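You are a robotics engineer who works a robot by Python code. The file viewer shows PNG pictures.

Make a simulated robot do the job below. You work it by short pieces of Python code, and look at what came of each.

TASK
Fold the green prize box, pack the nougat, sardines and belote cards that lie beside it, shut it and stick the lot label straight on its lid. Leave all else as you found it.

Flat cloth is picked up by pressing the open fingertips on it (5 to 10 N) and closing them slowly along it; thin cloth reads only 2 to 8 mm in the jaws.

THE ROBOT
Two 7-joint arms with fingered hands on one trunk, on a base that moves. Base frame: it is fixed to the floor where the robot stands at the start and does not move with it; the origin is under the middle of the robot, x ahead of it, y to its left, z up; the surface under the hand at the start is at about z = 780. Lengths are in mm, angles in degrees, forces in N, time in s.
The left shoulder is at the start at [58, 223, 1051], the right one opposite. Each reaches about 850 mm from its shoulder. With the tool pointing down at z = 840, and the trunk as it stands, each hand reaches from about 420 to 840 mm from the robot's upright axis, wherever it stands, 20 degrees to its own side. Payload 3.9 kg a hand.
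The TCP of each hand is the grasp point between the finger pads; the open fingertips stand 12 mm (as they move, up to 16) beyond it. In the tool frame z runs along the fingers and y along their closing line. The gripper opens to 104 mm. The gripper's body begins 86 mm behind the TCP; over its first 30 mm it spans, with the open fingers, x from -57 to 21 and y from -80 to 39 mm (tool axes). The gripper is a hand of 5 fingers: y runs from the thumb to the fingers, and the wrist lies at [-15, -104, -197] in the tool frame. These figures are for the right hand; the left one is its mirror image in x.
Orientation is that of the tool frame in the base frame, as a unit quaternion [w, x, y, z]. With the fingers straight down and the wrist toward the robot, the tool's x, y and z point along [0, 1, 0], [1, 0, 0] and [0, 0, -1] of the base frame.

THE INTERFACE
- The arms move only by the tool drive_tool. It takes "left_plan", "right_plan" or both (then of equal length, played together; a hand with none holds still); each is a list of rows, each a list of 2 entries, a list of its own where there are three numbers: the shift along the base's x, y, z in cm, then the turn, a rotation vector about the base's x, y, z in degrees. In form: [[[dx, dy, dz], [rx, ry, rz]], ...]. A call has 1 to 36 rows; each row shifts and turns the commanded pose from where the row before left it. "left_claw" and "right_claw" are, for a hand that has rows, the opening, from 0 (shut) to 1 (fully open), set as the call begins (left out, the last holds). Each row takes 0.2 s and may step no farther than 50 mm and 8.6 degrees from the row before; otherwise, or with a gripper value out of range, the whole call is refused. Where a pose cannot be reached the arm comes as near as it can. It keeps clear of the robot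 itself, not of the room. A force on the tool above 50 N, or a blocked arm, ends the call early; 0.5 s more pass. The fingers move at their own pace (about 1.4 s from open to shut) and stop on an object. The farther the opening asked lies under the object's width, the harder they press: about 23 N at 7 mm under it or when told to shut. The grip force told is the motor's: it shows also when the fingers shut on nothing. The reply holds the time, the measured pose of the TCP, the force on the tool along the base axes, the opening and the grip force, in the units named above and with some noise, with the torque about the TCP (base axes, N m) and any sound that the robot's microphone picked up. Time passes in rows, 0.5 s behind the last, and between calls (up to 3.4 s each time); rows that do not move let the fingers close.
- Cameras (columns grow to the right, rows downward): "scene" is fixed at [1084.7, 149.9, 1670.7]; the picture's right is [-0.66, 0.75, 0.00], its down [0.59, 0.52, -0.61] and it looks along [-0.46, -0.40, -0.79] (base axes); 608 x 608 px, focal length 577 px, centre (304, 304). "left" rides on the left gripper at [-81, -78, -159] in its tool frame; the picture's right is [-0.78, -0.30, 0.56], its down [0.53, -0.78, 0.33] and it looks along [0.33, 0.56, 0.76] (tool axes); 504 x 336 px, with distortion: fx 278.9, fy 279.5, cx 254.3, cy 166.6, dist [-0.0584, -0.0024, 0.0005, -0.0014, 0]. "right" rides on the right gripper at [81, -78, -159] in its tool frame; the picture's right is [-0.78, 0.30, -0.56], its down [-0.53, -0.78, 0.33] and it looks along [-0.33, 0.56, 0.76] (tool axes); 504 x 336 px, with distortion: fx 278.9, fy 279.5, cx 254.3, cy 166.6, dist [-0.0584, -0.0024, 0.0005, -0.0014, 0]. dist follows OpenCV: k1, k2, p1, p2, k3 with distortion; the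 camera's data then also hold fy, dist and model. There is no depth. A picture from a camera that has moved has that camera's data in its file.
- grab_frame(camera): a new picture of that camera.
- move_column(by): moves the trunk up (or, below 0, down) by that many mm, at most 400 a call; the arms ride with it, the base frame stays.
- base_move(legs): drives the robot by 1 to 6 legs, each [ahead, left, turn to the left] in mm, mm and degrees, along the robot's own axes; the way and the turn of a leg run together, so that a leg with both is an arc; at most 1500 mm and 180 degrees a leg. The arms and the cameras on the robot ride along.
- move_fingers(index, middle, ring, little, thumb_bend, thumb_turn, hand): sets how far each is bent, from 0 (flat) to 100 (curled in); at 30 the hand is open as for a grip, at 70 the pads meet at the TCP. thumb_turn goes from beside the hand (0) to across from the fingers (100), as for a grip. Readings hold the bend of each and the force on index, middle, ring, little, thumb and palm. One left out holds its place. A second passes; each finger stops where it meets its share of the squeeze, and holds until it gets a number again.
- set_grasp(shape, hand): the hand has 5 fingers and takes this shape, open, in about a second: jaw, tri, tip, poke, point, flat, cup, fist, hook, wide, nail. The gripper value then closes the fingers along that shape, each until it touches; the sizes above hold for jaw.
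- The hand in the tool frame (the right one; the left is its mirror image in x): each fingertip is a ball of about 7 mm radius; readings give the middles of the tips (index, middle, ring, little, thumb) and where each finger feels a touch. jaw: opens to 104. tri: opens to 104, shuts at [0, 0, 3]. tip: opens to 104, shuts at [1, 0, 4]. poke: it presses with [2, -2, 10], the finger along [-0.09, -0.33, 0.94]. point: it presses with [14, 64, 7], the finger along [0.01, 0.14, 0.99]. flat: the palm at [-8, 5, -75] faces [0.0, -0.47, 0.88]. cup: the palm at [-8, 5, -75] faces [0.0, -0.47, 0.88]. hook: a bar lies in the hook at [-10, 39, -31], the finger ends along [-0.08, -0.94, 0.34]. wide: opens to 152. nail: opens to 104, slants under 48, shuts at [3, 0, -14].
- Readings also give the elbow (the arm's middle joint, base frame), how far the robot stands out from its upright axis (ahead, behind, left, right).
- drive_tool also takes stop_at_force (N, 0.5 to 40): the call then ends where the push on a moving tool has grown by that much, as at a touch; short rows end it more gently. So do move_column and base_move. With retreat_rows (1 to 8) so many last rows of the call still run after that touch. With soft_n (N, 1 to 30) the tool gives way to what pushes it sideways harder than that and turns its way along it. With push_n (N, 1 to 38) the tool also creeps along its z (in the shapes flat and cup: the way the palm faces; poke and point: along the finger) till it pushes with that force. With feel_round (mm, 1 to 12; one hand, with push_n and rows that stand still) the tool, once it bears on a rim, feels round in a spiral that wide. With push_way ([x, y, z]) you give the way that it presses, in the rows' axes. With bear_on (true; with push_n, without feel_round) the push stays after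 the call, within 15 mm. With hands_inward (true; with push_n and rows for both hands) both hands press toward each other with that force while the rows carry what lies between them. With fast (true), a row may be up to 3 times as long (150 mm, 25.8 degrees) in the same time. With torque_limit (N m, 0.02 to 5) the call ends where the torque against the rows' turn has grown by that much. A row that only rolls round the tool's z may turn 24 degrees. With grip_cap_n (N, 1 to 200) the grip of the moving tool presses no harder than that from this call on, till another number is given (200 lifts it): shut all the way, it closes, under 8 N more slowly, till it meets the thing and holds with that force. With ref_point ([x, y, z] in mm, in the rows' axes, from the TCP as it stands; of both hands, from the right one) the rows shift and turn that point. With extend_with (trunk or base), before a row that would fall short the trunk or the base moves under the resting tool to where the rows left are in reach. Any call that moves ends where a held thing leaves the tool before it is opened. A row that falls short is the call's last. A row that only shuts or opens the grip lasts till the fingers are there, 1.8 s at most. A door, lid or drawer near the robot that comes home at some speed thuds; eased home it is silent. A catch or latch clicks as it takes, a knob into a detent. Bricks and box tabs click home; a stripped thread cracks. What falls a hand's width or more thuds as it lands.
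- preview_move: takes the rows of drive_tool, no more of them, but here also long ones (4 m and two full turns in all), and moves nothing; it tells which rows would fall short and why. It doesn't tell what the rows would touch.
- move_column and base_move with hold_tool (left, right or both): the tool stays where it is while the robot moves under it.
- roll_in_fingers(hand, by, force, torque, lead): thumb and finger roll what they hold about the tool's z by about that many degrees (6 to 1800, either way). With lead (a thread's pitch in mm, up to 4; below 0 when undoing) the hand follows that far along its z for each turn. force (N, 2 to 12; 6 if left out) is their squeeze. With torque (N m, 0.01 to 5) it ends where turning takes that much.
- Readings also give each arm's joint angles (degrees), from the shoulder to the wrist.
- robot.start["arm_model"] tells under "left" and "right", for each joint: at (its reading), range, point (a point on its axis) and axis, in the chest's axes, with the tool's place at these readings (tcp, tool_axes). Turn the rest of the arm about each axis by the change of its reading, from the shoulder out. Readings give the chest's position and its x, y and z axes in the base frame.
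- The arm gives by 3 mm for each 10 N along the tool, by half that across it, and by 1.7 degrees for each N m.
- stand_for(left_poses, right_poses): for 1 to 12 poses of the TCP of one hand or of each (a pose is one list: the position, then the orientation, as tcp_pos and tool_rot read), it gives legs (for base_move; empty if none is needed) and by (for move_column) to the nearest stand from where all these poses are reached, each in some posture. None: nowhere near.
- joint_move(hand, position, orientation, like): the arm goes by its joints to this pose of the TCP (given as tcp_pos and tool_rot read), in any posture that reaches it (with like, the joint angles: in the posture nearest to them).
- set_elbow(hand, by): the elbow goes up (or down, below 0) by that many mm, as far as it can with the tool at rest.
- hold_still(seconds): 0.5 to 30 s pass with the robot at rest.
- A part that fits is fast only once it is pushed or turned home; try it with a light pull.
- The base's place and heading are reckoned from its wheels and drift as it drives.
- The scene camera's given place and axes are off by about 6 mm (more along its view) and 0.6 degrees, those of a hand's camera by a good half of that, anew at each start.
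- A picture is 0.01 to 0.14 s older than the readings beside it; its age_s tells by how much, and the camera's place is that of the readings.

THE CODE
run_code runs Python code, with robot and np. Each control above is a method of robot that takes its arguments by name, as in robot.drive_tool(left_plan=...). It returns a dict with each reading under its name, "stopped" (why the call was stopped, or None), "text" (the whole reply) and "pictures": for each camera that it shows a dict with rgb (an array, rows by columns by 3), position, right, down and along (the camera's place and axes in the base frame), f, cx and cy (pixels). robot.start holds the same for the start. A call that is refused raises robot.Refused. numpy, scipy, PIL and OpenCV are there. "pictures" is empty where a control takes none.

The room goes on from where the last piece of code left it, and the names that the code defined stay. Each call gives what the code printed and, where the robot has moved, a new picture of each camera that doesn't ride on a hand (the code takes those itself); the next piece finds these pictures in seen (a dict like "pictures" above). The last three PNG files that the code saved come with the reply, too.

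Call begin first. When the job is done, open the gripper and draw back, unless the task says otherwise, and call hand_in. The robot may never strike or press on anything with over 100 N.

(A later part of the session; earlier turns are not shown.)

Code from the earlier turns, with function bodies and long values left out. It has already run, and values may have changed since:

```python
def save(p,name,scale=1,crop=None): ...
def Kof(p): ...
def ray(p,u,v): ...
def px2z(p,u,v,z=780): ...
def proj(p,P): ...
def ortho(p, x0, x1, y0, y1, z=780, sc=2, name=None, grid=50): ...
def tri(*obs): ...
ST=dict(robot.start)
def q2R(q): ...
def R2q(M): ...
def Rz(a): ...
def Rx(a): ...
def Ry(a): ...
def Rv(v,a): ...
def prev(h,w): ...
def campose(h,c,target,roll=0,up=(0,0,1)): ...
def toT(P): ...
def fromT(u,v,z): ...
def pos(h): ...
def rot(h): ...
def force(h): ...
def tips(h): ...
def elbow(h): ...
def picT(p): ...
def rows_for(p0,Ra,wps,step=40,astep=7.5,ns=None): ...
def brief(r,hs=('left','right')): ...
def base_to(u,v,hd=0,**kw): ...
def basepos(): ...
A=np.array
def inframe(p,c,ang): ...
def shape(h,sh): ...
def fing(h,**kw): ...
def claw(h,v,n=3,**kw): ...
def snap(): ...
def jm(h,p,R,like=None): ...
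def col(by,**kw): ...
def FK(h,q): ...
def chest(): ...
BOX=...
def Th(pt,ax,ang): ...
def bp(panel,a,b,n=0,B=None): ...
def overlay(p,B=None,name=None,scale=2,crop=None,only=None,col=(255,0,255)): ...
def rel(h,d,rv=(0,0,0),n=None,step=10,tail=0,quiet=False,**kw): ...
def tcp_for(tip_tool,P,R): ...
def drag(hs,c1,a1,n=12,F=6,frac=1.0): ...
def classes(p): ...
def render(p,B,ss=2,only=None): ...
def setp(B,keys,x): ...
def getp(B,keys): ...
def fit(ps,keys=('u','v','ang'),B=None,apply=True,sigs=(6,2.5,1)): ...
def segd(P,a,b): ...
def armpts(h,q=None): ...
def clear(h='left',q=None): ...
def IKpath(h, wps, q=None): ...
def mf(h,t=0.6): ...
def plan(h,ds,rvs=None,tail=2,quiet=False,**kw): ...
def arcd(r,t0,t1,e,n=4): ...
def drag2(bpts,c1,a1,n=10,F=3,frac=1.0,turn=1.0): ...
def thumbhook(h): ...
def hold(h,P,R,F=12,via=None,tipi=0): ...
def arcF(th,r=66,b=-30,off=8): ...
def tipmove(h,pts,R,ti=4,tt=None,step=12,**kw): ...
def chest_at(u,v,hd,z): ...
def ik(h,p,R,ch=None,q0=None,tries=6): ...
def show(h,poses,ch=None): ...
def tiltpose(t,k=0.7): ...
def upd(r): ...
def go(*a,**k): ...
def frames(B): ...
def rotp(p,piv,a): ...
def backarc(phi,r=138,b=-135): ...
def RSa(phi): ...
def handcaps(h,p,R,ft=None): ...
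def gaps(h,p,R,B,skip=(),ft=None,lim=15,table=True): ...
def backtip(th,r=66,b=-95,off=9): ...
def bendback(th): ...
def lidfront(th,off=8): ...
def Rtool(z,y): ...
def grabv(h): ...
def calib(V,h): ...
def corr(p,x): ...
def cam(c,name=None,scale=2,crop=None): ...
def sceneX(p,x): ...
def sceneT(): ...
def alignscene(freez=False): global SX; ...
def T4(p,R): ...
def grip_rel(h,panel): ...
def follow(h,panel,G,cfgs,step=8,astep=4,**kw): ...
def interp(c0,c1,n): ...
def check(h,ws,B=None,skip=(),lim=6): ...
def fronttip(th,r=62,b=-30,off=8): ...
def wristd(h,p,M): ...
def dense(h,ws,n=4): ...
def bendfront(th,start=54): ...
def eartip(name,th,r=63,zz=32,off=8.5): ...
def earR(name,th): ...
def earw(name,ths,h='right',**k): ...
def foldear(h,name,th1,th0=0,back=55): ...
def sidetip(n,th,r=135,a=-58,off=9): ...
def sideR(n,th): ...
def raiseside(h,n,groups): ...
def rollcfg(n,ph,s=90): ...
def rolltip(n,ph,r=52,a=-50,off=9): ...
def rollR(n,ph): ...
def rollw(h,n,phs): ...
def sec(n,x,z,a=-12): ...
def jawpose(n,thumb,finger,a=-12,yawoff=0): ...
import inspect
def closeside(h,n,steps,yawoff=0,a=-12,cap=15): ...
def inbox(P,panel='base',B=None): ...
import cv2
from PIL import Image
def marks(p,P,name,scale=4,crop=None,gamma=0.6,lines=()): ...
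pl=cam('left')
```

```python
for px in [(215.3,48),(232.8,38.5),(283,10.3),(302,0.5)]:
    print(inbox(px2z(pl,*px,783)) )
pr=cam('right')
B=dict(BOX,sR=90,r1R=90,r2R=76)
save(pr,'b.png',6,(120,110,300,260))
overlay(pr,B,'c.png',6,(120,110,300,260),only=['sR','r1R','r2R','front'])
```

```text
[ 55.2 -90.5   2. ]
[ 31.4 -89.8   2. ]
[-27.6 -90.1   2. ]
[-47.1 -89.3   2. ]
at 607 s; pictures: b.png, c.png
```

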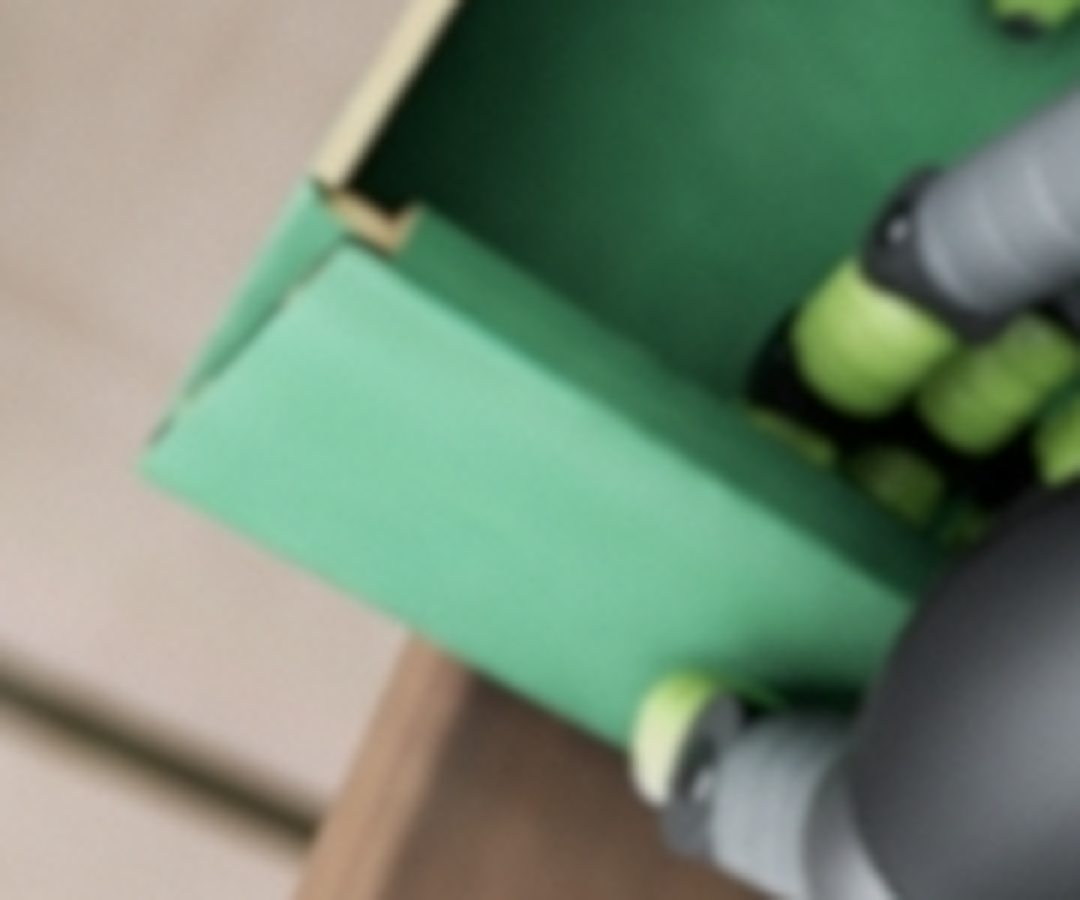

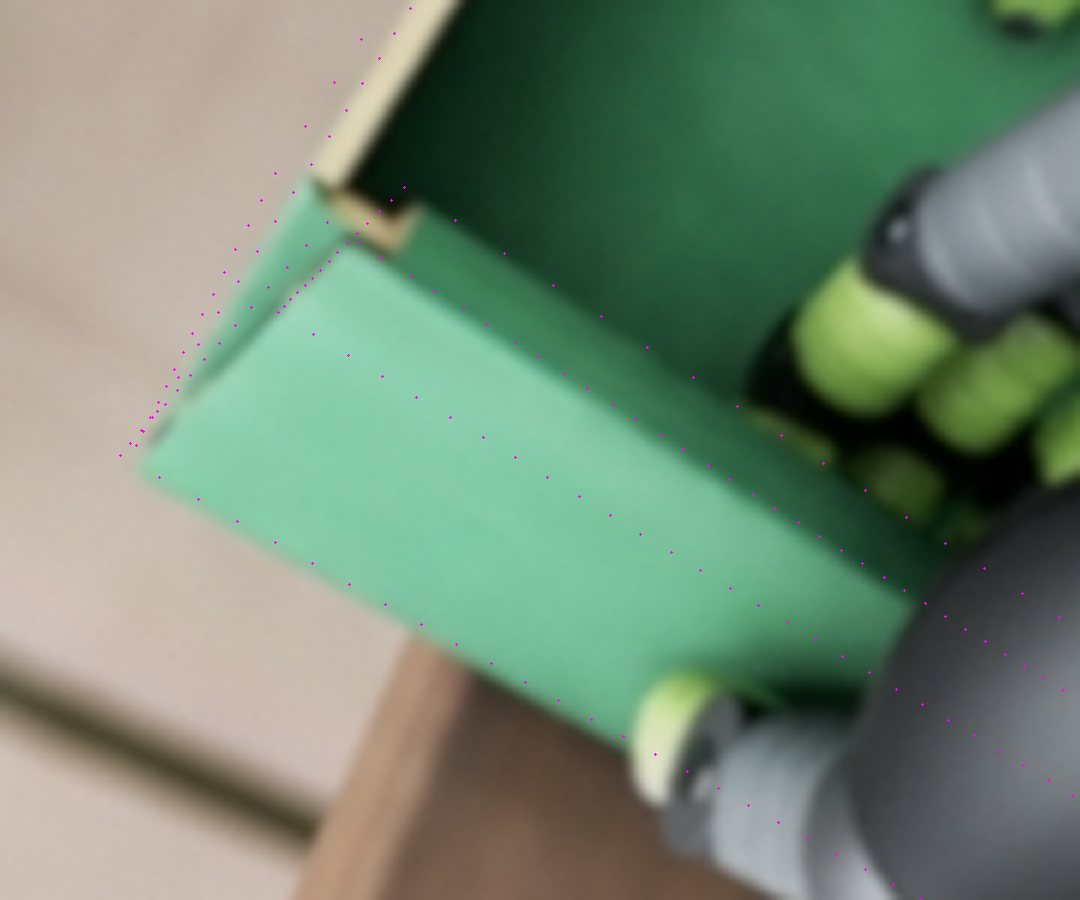

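```python
r=closeside('right','R',[((-10,33),(28,33)),((-11,25),(33,24)),((-11,18),(36,16))],cap=20)
print([inbox(t) for t in tips('right')],ST.get('right_touch'))
pl=cam('left','l.png',2)
pr=cam('right','r.png',2)
```

```text
(28, 33) op 24.0 F [0.8 2.1 3.7] [1.9, 1.6, 0.8, 0.1, 0.7, 0.0] []
  off target right [-2.3 -3.2 -2.2] 0.4
(33, 24) op 30.1 F [0.2 0.7 0.6] [0.9, 0.2, 0.4, 0.1, 0.0, 0.0] []
(36, 16) op 32.0 F [ 0.7 -0.3 -0.2] [0.6, 0.6, 0.0, 0.1, 1.3, 0.1] []
[array([-16.3, -86.1,  16.9]), array([ -0.6, -86.1,  17. ]), array([ 15.7, -86.9,  20.4]), array([ 31.9, -88.6,  33.4]), array([ -10.6, -130.4,   20.4])] [[5.9, 17.4, 6.9], [-10.2, 16.9, 5.3], None, None, [0.2, -14.2, 1.6]]
at 611 s; pictures: scene, l.png, r.png
```

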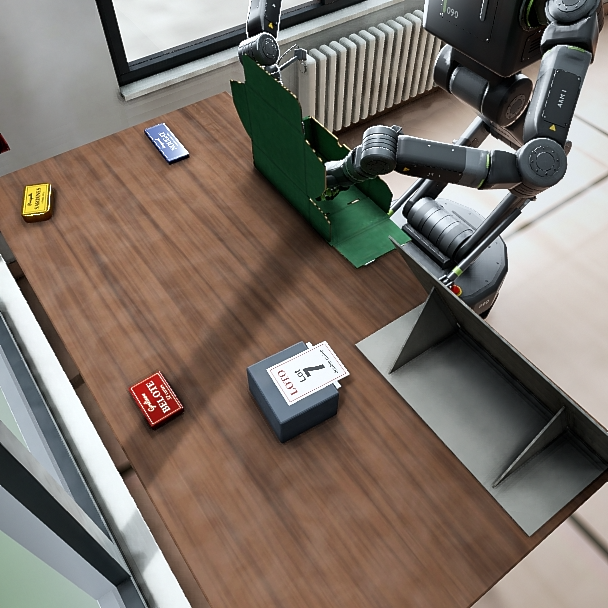

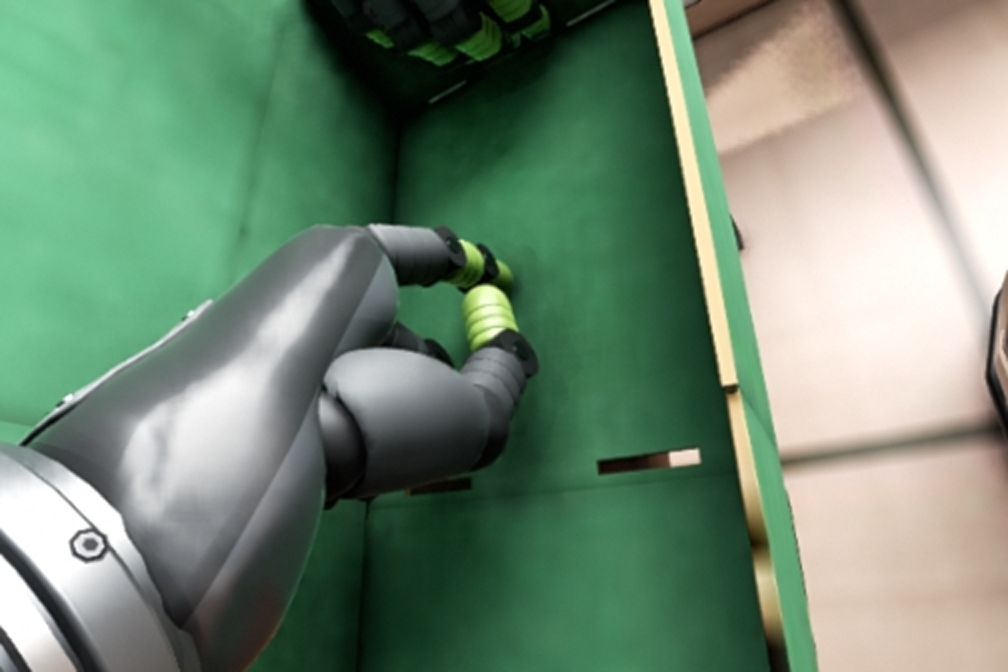

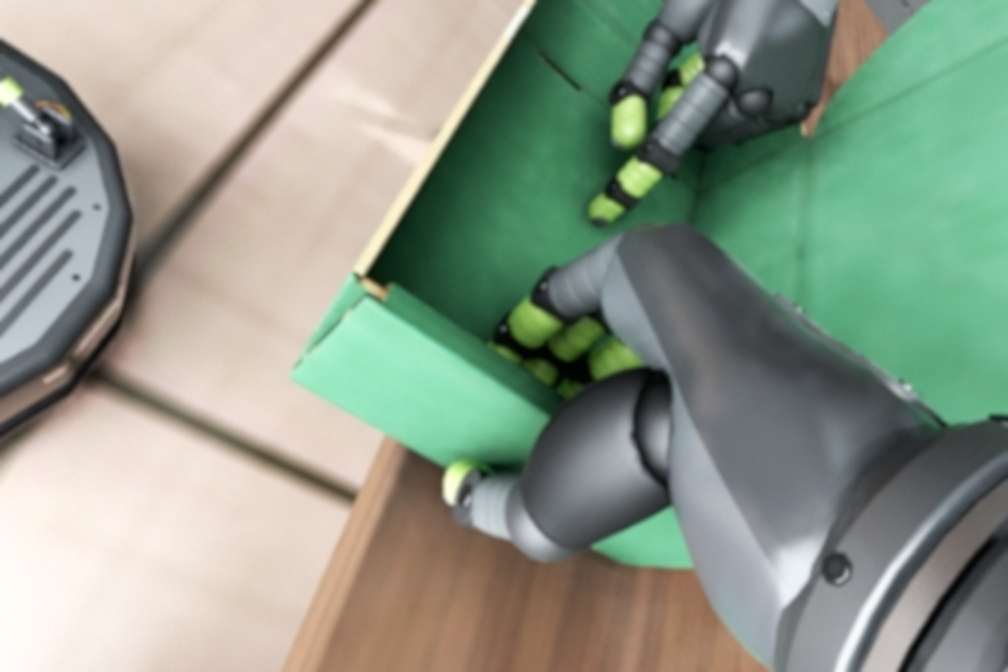

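```python
r=closeside('right','R',[((-11,14),(34,12)),((-10,13),(28,14)),((-10,13),(22,16))],cap=30)
print([inbox(t) for t in tips('right')],ST.get('right_touch'))
pl=cam('left','l.png',2)
pr=cam('right','r.png',2)
```

```text
(34, 12) op 29.3 F [-0.1 -0.3  0.9] [0.3, 0.1, 0.7, 0.0, 0.9, 0.1] []
(28, 14) op 23.3 F [-0.  -0.4  0.6] [0.7, 0.0, 0.8, 0.0, 1.9, 0.0] []
(22, 16) op 19.6 F [-0.7  1.2 -0.6] [1.9, 0.2, 1.1, 0.2, 2.9, 0.1] []
[array([-18.1, -99.3,  16.7]), array([ -0.5, -98.7,  16. ]), array([  15.7, -100.1,   19.1]), array([  31.5, -101.5,   31.8]), array([ -11.7, -128.3,   14.1])] [[6.1, 8.4, 2.2], None, [-27.5, 10.0, 0.4], None, [-0.7, -7.5, 2.7]]
at 616 s; pictures: scene, l.png, r.png
```

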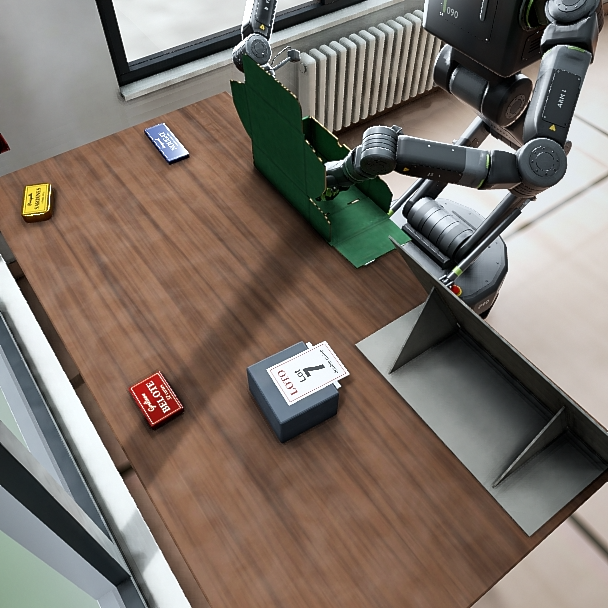

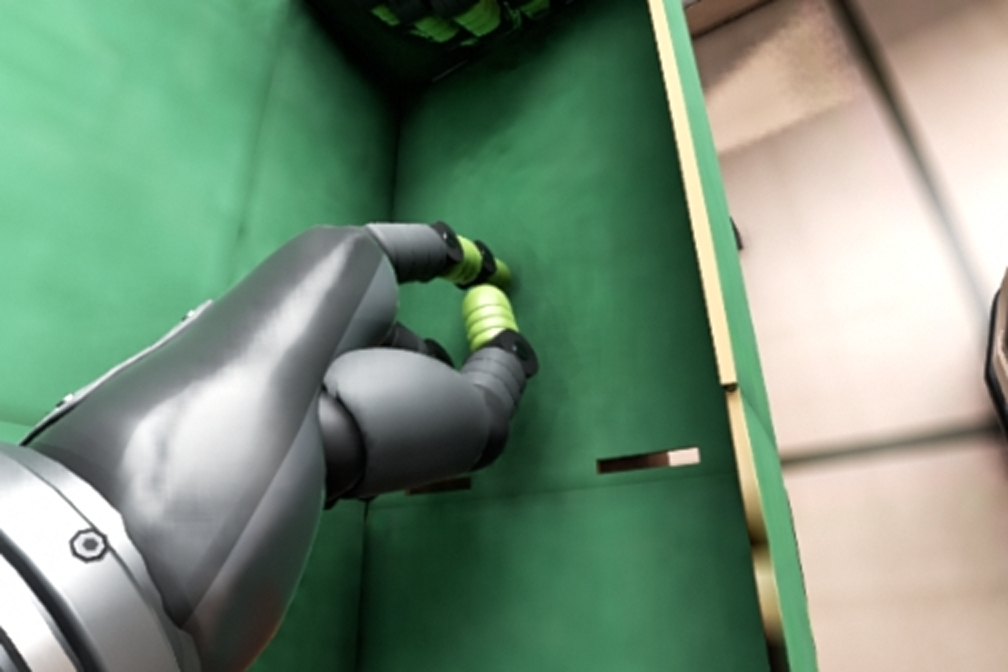

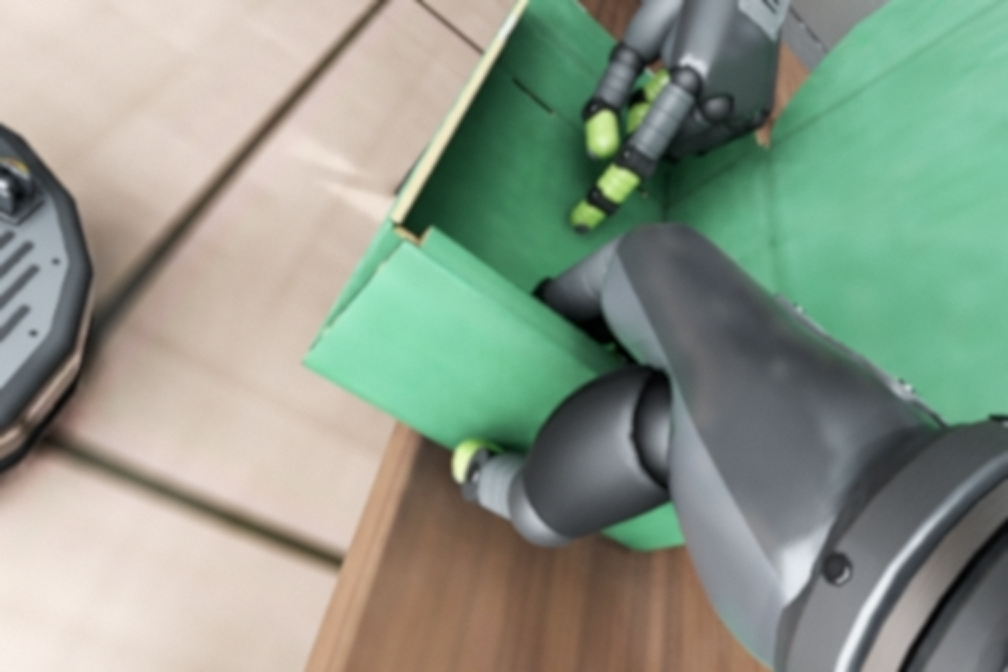

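```python
r=closeside('right','R',[((-10,13),(18,15)),((-9,13),(14,14))],cap=30)
print(r['text'])
print([inbox(t) for t in tips('right')],ST.get('right_touch'))
pl=cam('left','l.png',2)
pr=cam('right','r.png',2)
```

```text
(18, 15) op 14.5 F [ 0.3  3.6 -0.8] [4.7, 1.9, 1.2, 0.2, 4.2, 0.0] []
  >> heard: click, click
(14, 14) op 10.4 F [0.7 0.1 1.1] [7.4, 2.0, 0.5, 0.1, 9.6, 0.1] ['heard: click, click']
time_s: 618.4
left_tcp_pos: [310.2, -440.1, 789.5]
left_tool_rot: [-0.006, 0.999, 0.049, 0.0]
left_wrist_force: [0.0, 2.0, 14.1]
left_mean force: [-0.46, 0.97, 14.69]
left_still pressing with: 15
left_wrist_torque: [-0.99, 0.16, -0.01]
left_opening: 96.0
left_grip_force: 0.1
left_shape: point
left_bend: [29.0, 100.0, 100.0, 100.0, 98.0, 87.0]
left_finger forces: [15.0, 0.0, 0.1, 0.0, 0.0, 0.0]
left_fingertips: [[-14.3, 63.0, -0.1], [9.8, -7.9, -57.5], [25.5, -10.1, -63.1], [37.5, -9.4, -66.8], [-17.8, 30.2, -26.8]]
left_touch: [[-16.6, 67.5, 4.9], -, -, -, -]
left_joint angles: [56.0, 32.6, -54.3, 85.9, 76.0, -67.0, -32.8]
left_elbow: [126.4, -106.0, 952.3]
right_tcp_pos: [240.4, -647.9, 797.9]
right_tool_rot: [0.0, 0.129, 0.991, 0.022]
right_wrist_force: [0.7, -0.1, 1.1]
right_mean force: [0.38, 0.29, 0.29]
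right_wrist_torque: [-0.02, 0.04, 0.0]
right_opening: 10.4
right_grip_force: 11.9
right_shape: jaw
right_bend: [69.0, 68.0, 67.0, 68.0, 67.0, 100.0]
right_finger forces: [7.4, 2.0, 0.5, 0.1, 9.6, 0.1]
right_fingertips: [[5.8, 9.5, 3.1], [-11.1, 11.3, 3.7], [-26.4, 11.6, 1.0], [-42.3, 12.0, -11.6], [-0.3, -8.6, 2.5]]
right_touch: [[6.2, 6.0, 3.0], [-11.1, 5.5, 3.2], [-26.3, 6.0, -1.2], -, [-0.1, -2.9, 1.6]]
right_joint angles: [100.8, 34.8, -125.3, 82.9, -33.8, 38.9, 103.5]
right_elbow: [-10.8, -875.9, 1144.5]
right joints allow a turn about the tool's z of: [30.0, -310.0]
trunk travel left (down, up): [-244.0, 147.0]
robot x, y, heading: [-219.7, -422.2, -13.4]
stands out: [589.0, 397.0, 467.0, 477.0]
chest position: [-226.3, -415.7, 1127.6]
chest axes: [[0.9688, -0.2339, -0.0814], [0.2347, 0.9721, -0.0001], [0.0792, -0.019, 0.9967]]
heard: click, click
[array([ -17.8, -108.6,   14.3]), array([  -0.9, -106.7,   13.6]), array([  14.4, -106.5,   16.3]), array([  30.4, -106.6,   28.8]), array([ -11.6, -126.6,   14. ])] [[6.2, 6.0, 3.0], [-11.1, 5.5, 3.2], [-26.3, 6.0, -1.2], None, [-0.1, -2.9, 1.6]]
at 618 s; pictures: scene, l.png, r.png
```

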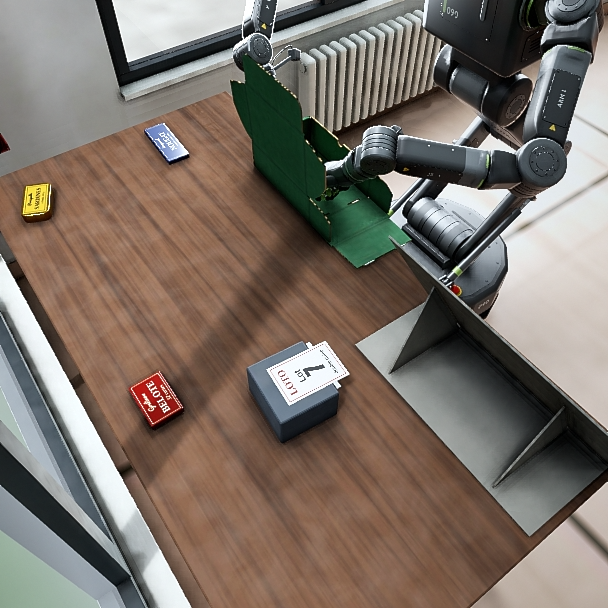

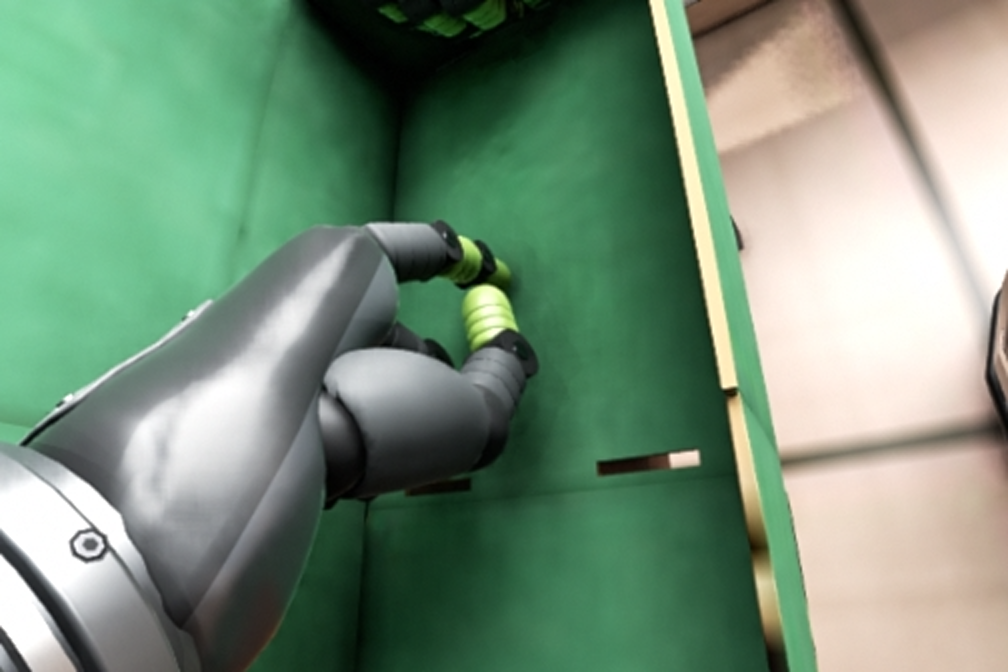

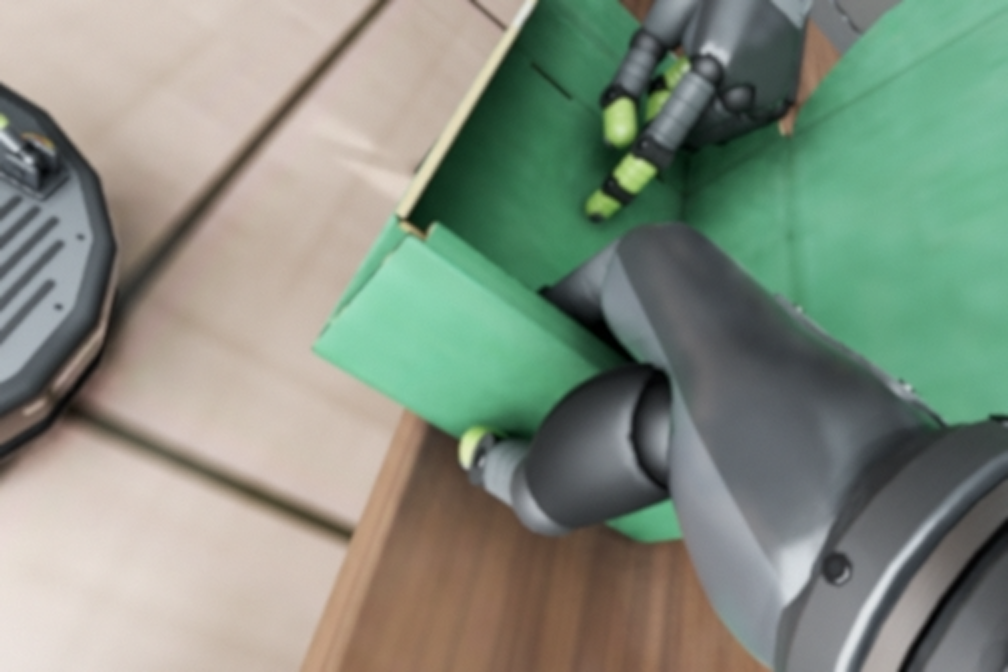

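```python
r=claw('right',0.35,n=6,grip_cap_n=200); brief(r,['right'])
pl=cam('left','l.png',2)
BOX.update(sR=90,r1R=90,r2R=90)
w=[(pos('right')+A([0,0,100]),rot('right'))]
if check('right',dense('right',w)): go(right=w,step=20)
pl2=cam('left'); pr=cam('right')
overlay(pl2,name='a.png'); overlay(pr,name='b.png')
```

```text
right p [ 382.8 -575.4  797.5] F [0.3 0.2 0. ] op 35.5 ff [0.0, 0.0, 0.1, 0.0, 0.0, 0.1] elb [ 191. -855. 1144.]
  >> heard: click, click
right every row is in reach
right p [ 383.4 -576.9  896.6] F [-0.3  1.2  1. ] op 35.5 ff [0.1, 0.0, 0.1, 0.0, 0.0, 0.0] elb [ 179. -864. 1197.]
at 622 s; pictures: scene, l.png, a.png, b.png
```

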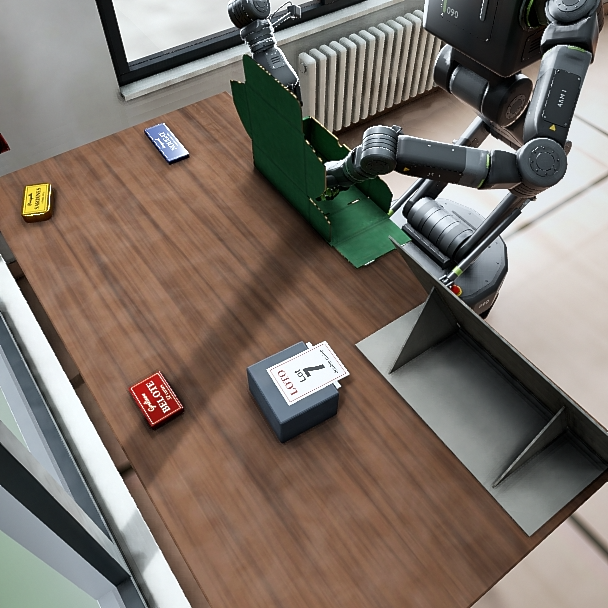

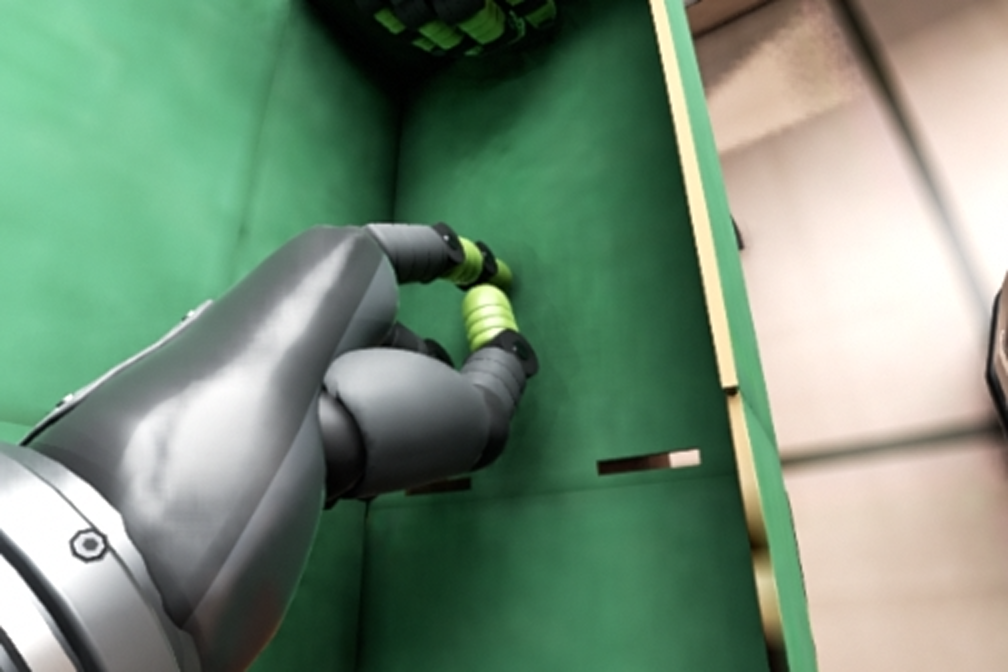

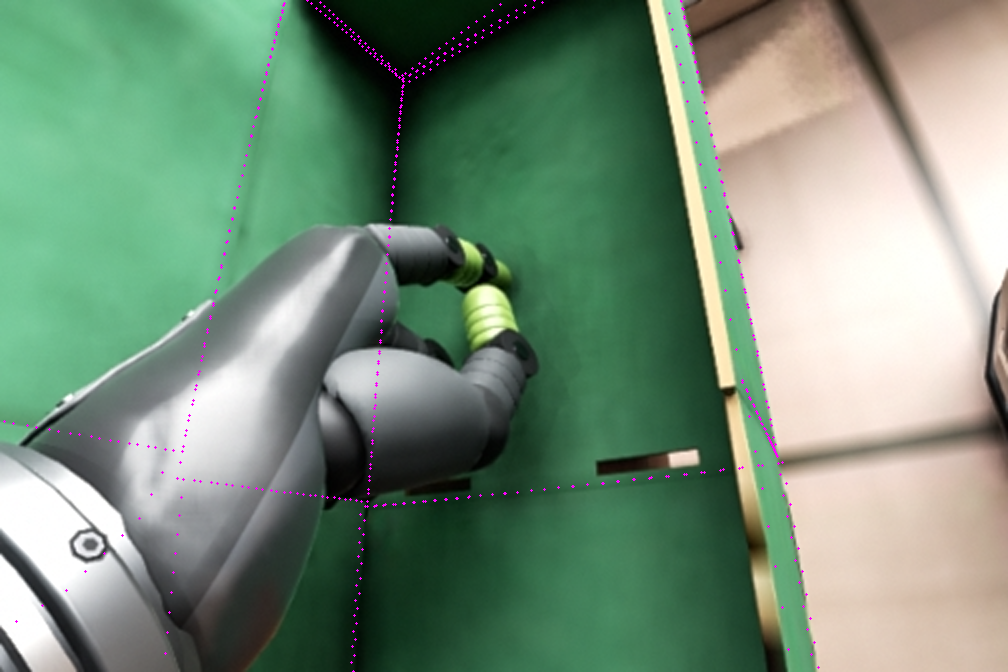

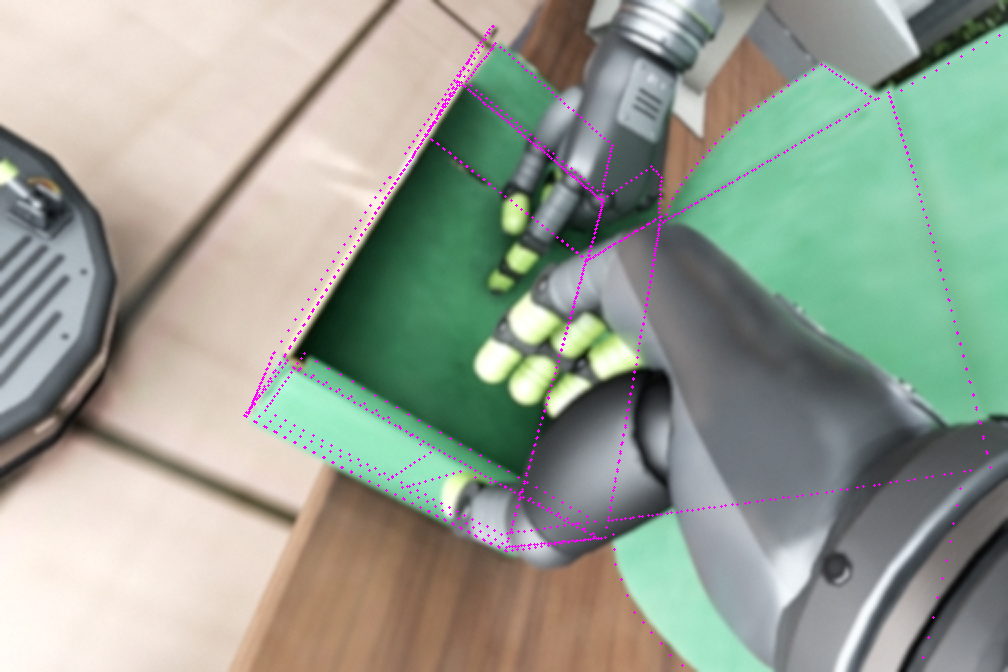

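```python
pl=cam('left')
marks(pl,[bp('base',a,b,1) for a in (-58,-26,26,58) for b in (-112,)],'a.png',6,(140,0,310,110),gamma=0.45)
save(cam('right'),'b.png',6,(110,150,290,290))
```

```text
at 622 s; pictures: a.png, b.png
```

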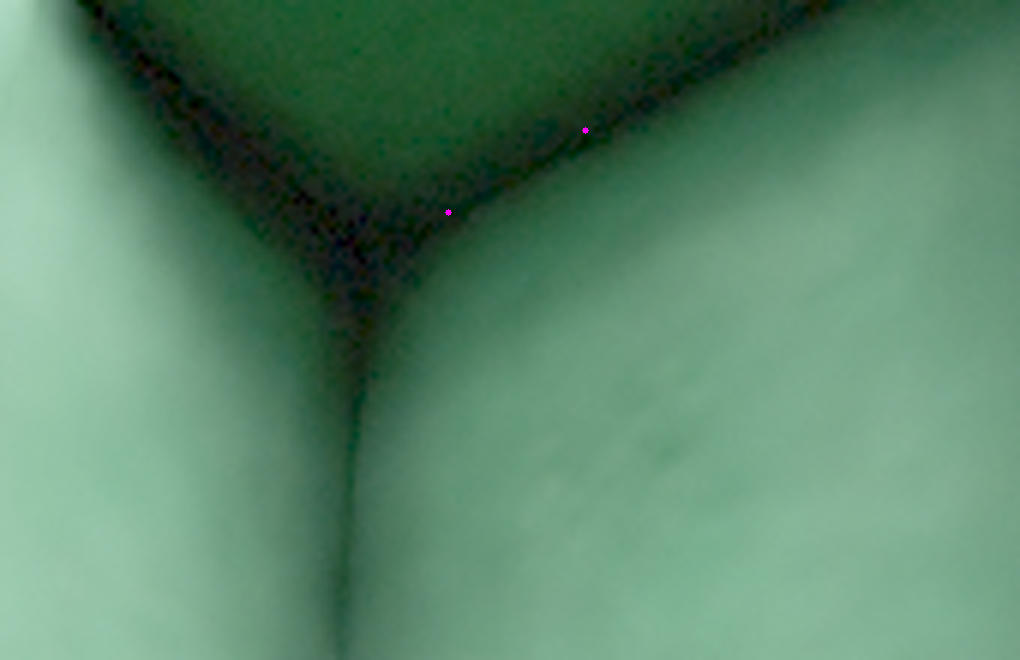

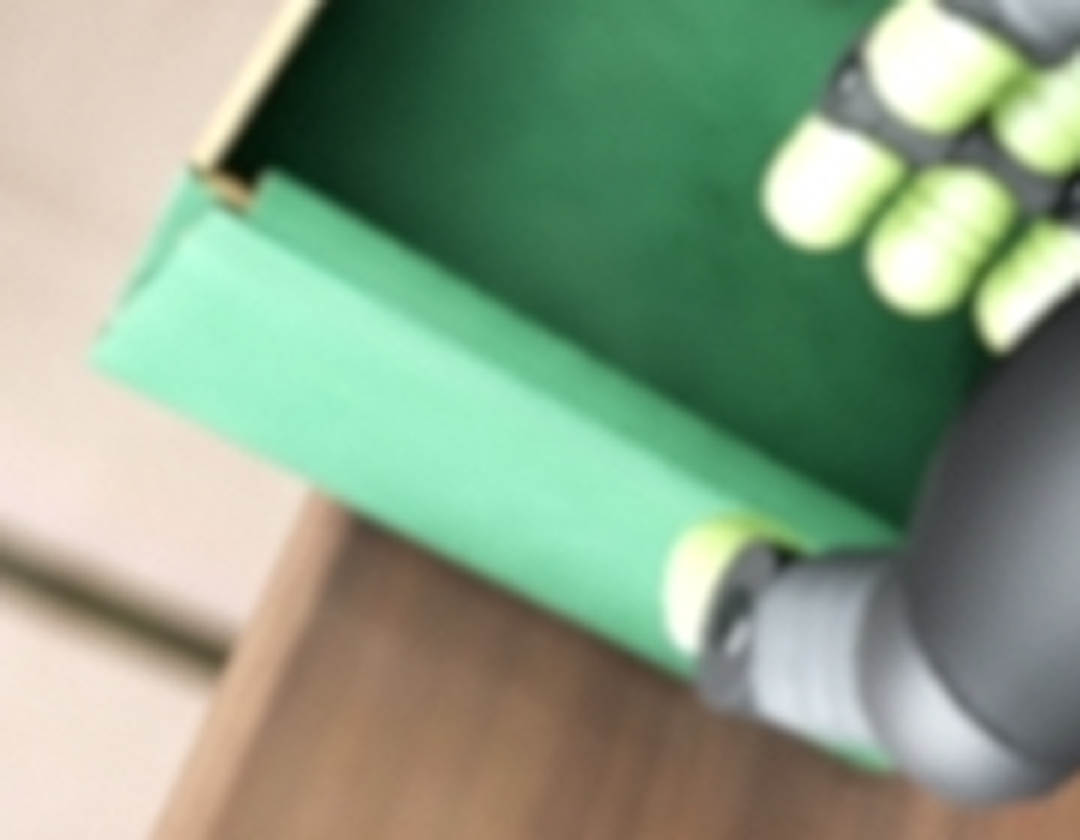

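```python
p,M,op=jawpose('R',(-4,45),(11,45),a=-5)
w=[(p+A([0,0,50]),M),(p,M)]
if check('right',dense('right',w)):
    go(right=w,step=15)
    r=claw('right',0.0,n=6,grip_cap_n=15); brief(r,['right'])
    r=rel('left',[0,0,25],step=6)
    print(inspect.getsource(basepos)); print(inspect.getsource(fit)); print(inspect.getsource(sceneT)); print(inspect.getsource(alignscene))
```

```text
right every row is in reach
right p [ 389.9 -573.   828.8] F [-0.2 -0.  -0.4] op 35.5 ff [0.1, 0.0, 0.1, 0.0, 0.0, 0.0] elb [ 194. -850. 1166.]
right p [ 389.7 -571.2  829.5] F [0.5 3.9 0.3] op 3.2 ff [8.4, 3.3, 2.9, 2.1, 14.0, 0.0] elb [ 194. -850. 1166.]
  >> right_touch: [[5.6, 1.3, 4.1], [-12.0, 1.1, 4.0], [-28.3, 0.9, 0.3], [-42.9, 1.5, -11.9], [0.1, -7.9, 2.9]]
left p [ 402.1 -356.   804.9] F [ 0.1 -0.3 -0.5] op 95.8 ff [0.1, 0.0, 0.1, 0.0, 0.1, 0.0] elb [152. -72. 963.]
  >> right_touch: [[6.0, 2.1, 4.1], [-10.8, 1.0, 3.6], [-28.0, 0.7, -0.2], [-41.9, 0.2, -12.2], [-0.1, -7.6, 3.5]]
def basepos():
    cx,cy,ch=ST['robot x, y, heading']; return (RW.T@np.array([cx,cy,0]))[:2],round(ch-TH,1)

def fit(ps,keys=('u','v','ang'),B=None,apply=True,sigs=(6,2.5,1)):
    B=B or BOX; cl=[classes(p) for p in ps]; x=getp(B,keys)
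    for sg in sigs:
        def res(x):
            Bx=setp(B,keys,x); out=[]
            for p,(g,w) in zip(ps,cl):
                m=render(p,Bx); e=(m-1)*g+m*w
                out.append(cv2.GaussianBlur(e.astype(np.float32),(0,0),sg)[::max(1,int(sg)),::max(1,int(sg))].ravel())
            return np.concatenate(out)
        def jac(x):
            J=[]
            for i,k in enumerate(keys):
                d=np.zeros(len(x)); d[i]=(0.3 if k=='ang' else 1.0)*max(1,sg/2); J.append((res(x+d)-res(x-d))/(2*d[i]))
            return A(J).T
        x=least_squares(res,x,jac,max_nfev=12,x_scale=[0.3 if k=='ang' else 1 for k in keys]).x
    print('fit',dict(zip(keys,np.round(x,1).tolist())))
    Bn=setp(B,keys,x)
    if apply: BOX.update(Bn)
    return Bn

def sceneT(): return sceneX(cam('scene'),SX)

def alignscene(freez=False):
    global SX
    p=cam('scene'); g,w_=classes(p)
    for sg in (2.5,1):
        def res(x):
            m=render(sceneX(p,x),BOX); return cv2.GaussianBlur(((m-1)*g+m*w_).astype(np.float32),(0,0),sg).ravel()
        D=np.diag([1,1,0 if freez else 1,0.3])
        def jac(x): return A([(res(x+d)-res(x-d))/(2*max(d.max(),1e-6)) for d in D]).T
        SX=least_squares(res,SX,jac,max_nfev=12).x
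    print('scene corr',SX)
at 628 s; pictures: scene
```

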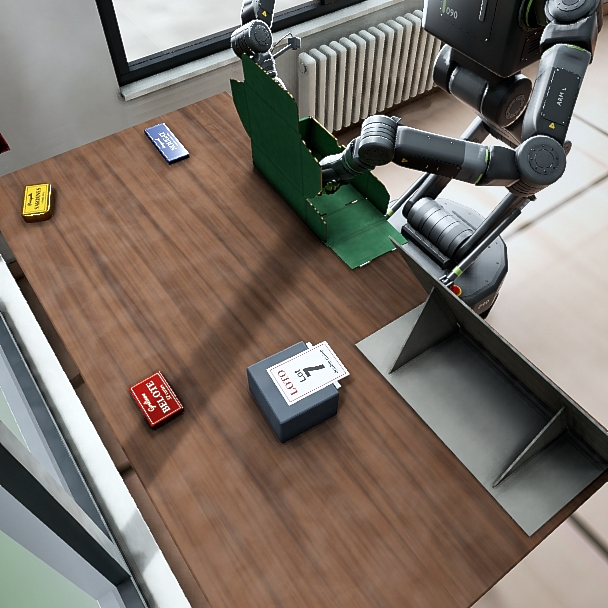

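```python
p0=pos('right').copy()
r=base_to(-116.7,-631,0,stop_at_force=12)
d=pos('right')-p0; print(d)
BOX['c']=[BOX['c'][0]+d[0],BOX['c'][1]+d[1]]
c=A([*BOX['c'],pos('right')[2]])
rel('right',[0,0,0],rv=[0,0,3.2],n=4,tail=2,ref_point=c-pos('right'))
BOX['ang']+=3.2
ps=[cam('left'),cam('right')]
fit(ps,keys=('u','v','ang'))
overlay(ps[0],name='a.png'); overlay(ps[1],name='b.png')
```

```text
left p [ 402.2 -523.7  803.4] F [ 0.9 -0.2  0. ] op 95.8 ff [0.0, 0.0, 0.0, 0.0, 0.0, 0.0] elb [ 154. -241.  966.]
right p [ 389.8 -739.8  830.1] F [0.1 0.6 0.7] op 3.0 ff [9.9, 3.2, 1.0, 0.2, 14.9, 0.1] elb [  193. -1018.  1166.]
  >> right_touch: [[7.3, 2.6, 3.5], [-11.1, 1.4, 4.4], [-27.2, -0.2, 1.1], -, [-0.7, -7.6, 3.6]]
(array([-119.5, -624.4]), -0.2)
[  -1.4 -167.8   -0.4]
right p [ 395.9 -740.6  828.5] F [ 0.4 -0.7  0.6] op 2.8 ff [10.4, 3.0, 0.8, 0.1, 14.5, 0.1] elb [  194. -1011.  1163.]
  >> right_touch: [[6.5, 2.1, 4.3], [-9.8, 1.0, 4.0], [-26.8, -0.7, -0.4], -, [0.7, -8.3, 3.2]]
fit {'u': 404.5, 'v': -627.3, 'ang': -2.1}
at 634 s; pictures: scene, a.png, b.png
```

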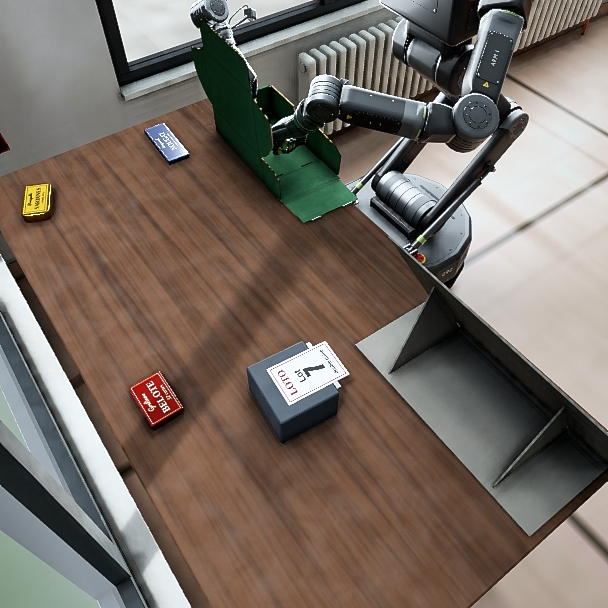

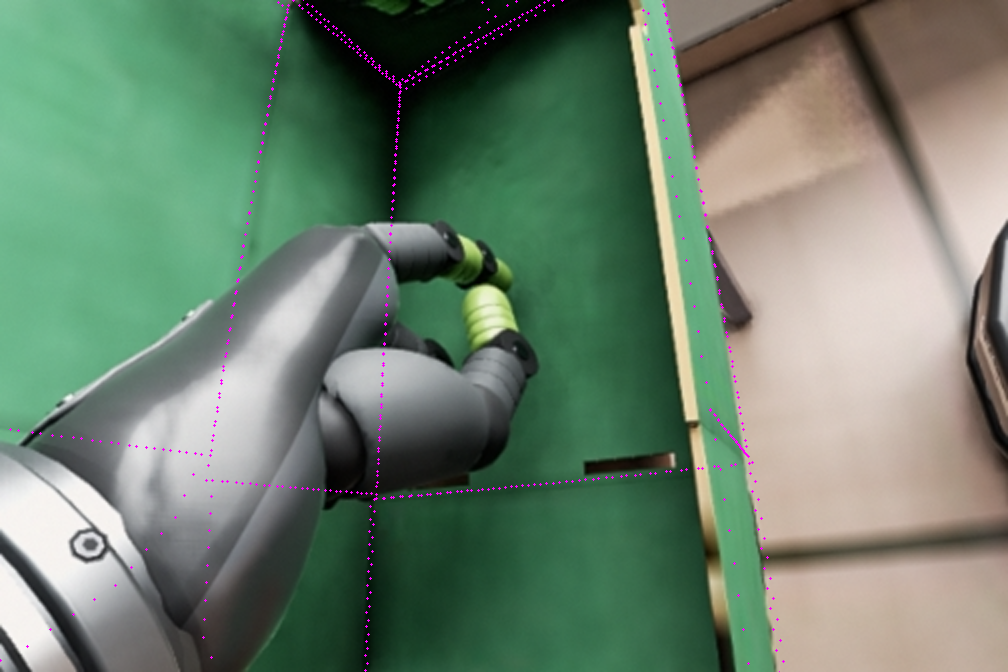

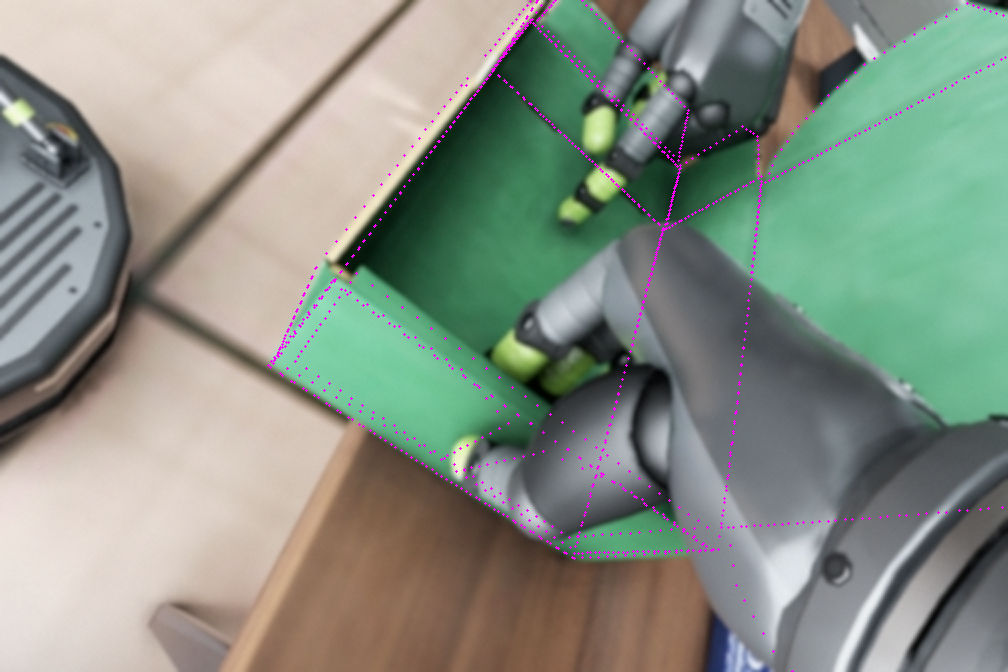

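```python
rel('left',[0,0,-30],step=3,stop_at_force=2.5,quiet=True)
rel('left',[0,0,0],n=5,push_n=12,push_way=[0,0,-1],bear_on=True)
piv=tips('left')[0]; print(inbox(piv))
c=A([piv[0],piv[1],pos('right')[2]])
rel('right',[0,0,0],rv=[0,0,5.2],n=6,tail=2,ref_point=c-pos('right'))
cc=piv[:2]+Rz(5.2)[:2,:2]@(A(BOX['c'])-piv[:2]); BOX['c']=list(cc); BOX['ang']+=5.2
r=claw('right',0.35,n=6,grip_cap_n=200); brief(r,['right'])
w=[(pos('right')+A([0,0,90]),rot('right'))]
if check('right',dense('right',w)): go(right=w,step=20)
ps=[cam('left'),cam('right')]
fit(ps,keys=('u','v','ang'))
overlay(ps[0],name='a.png'); overlay(ps[1],name='b.png')
```

```text
left p [ 402.7 -523.5  789.6] F [-0.6  3.3 10.6] op 96.0 ff [10.7, 0.1, 0.1, 0.0, 0.0, 0.0] elb [ 150. -239.  954.]
  >> right_touch: [[3.0, 2.0, 3.8], [-10.6, 1.3, 4.3], [-27.3, -0.7, 0.8], -, [-1.1, -8.4, 2.4]]
[ 3.5 40.3  6.1]
right p [ 406.7 -742.5  829.9] F [-3.3 -1.7 -0.4] op 2.3 ff [11.3, 2.4, 0.8, 0.0, 16.0, 0.0] elb [  205. -1000.  1149.]
  >> right_touch: [[1.9, 2.6, 3.8], [-10.2, 1.0, 4.0], [-27.5, -1.7, 0.3], -, [-1.1, -8.4, 3.8]]
right p [ 406.7 -742.4  829.9] F [ 0.4 -1.  -0.1] op 38.1 ff [0.1, 0.0, 0.0, 0.0, 0.1, 0.0] elb [  204. -1001.  1148.]
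right every row is in reach
right p [ 408.4 -743.   919.3] F [-0.   0.6  0.1] op 38.1 ff [0.1, 0.0, 0.1, 0.1, 0.1, 0.0] elb [  190. -1009.  1200.]
fit {'u': 411.4, 'v': -629.6, 'ang': 1.0}
at 643 s; pictures: scene, a.png, b.png
```

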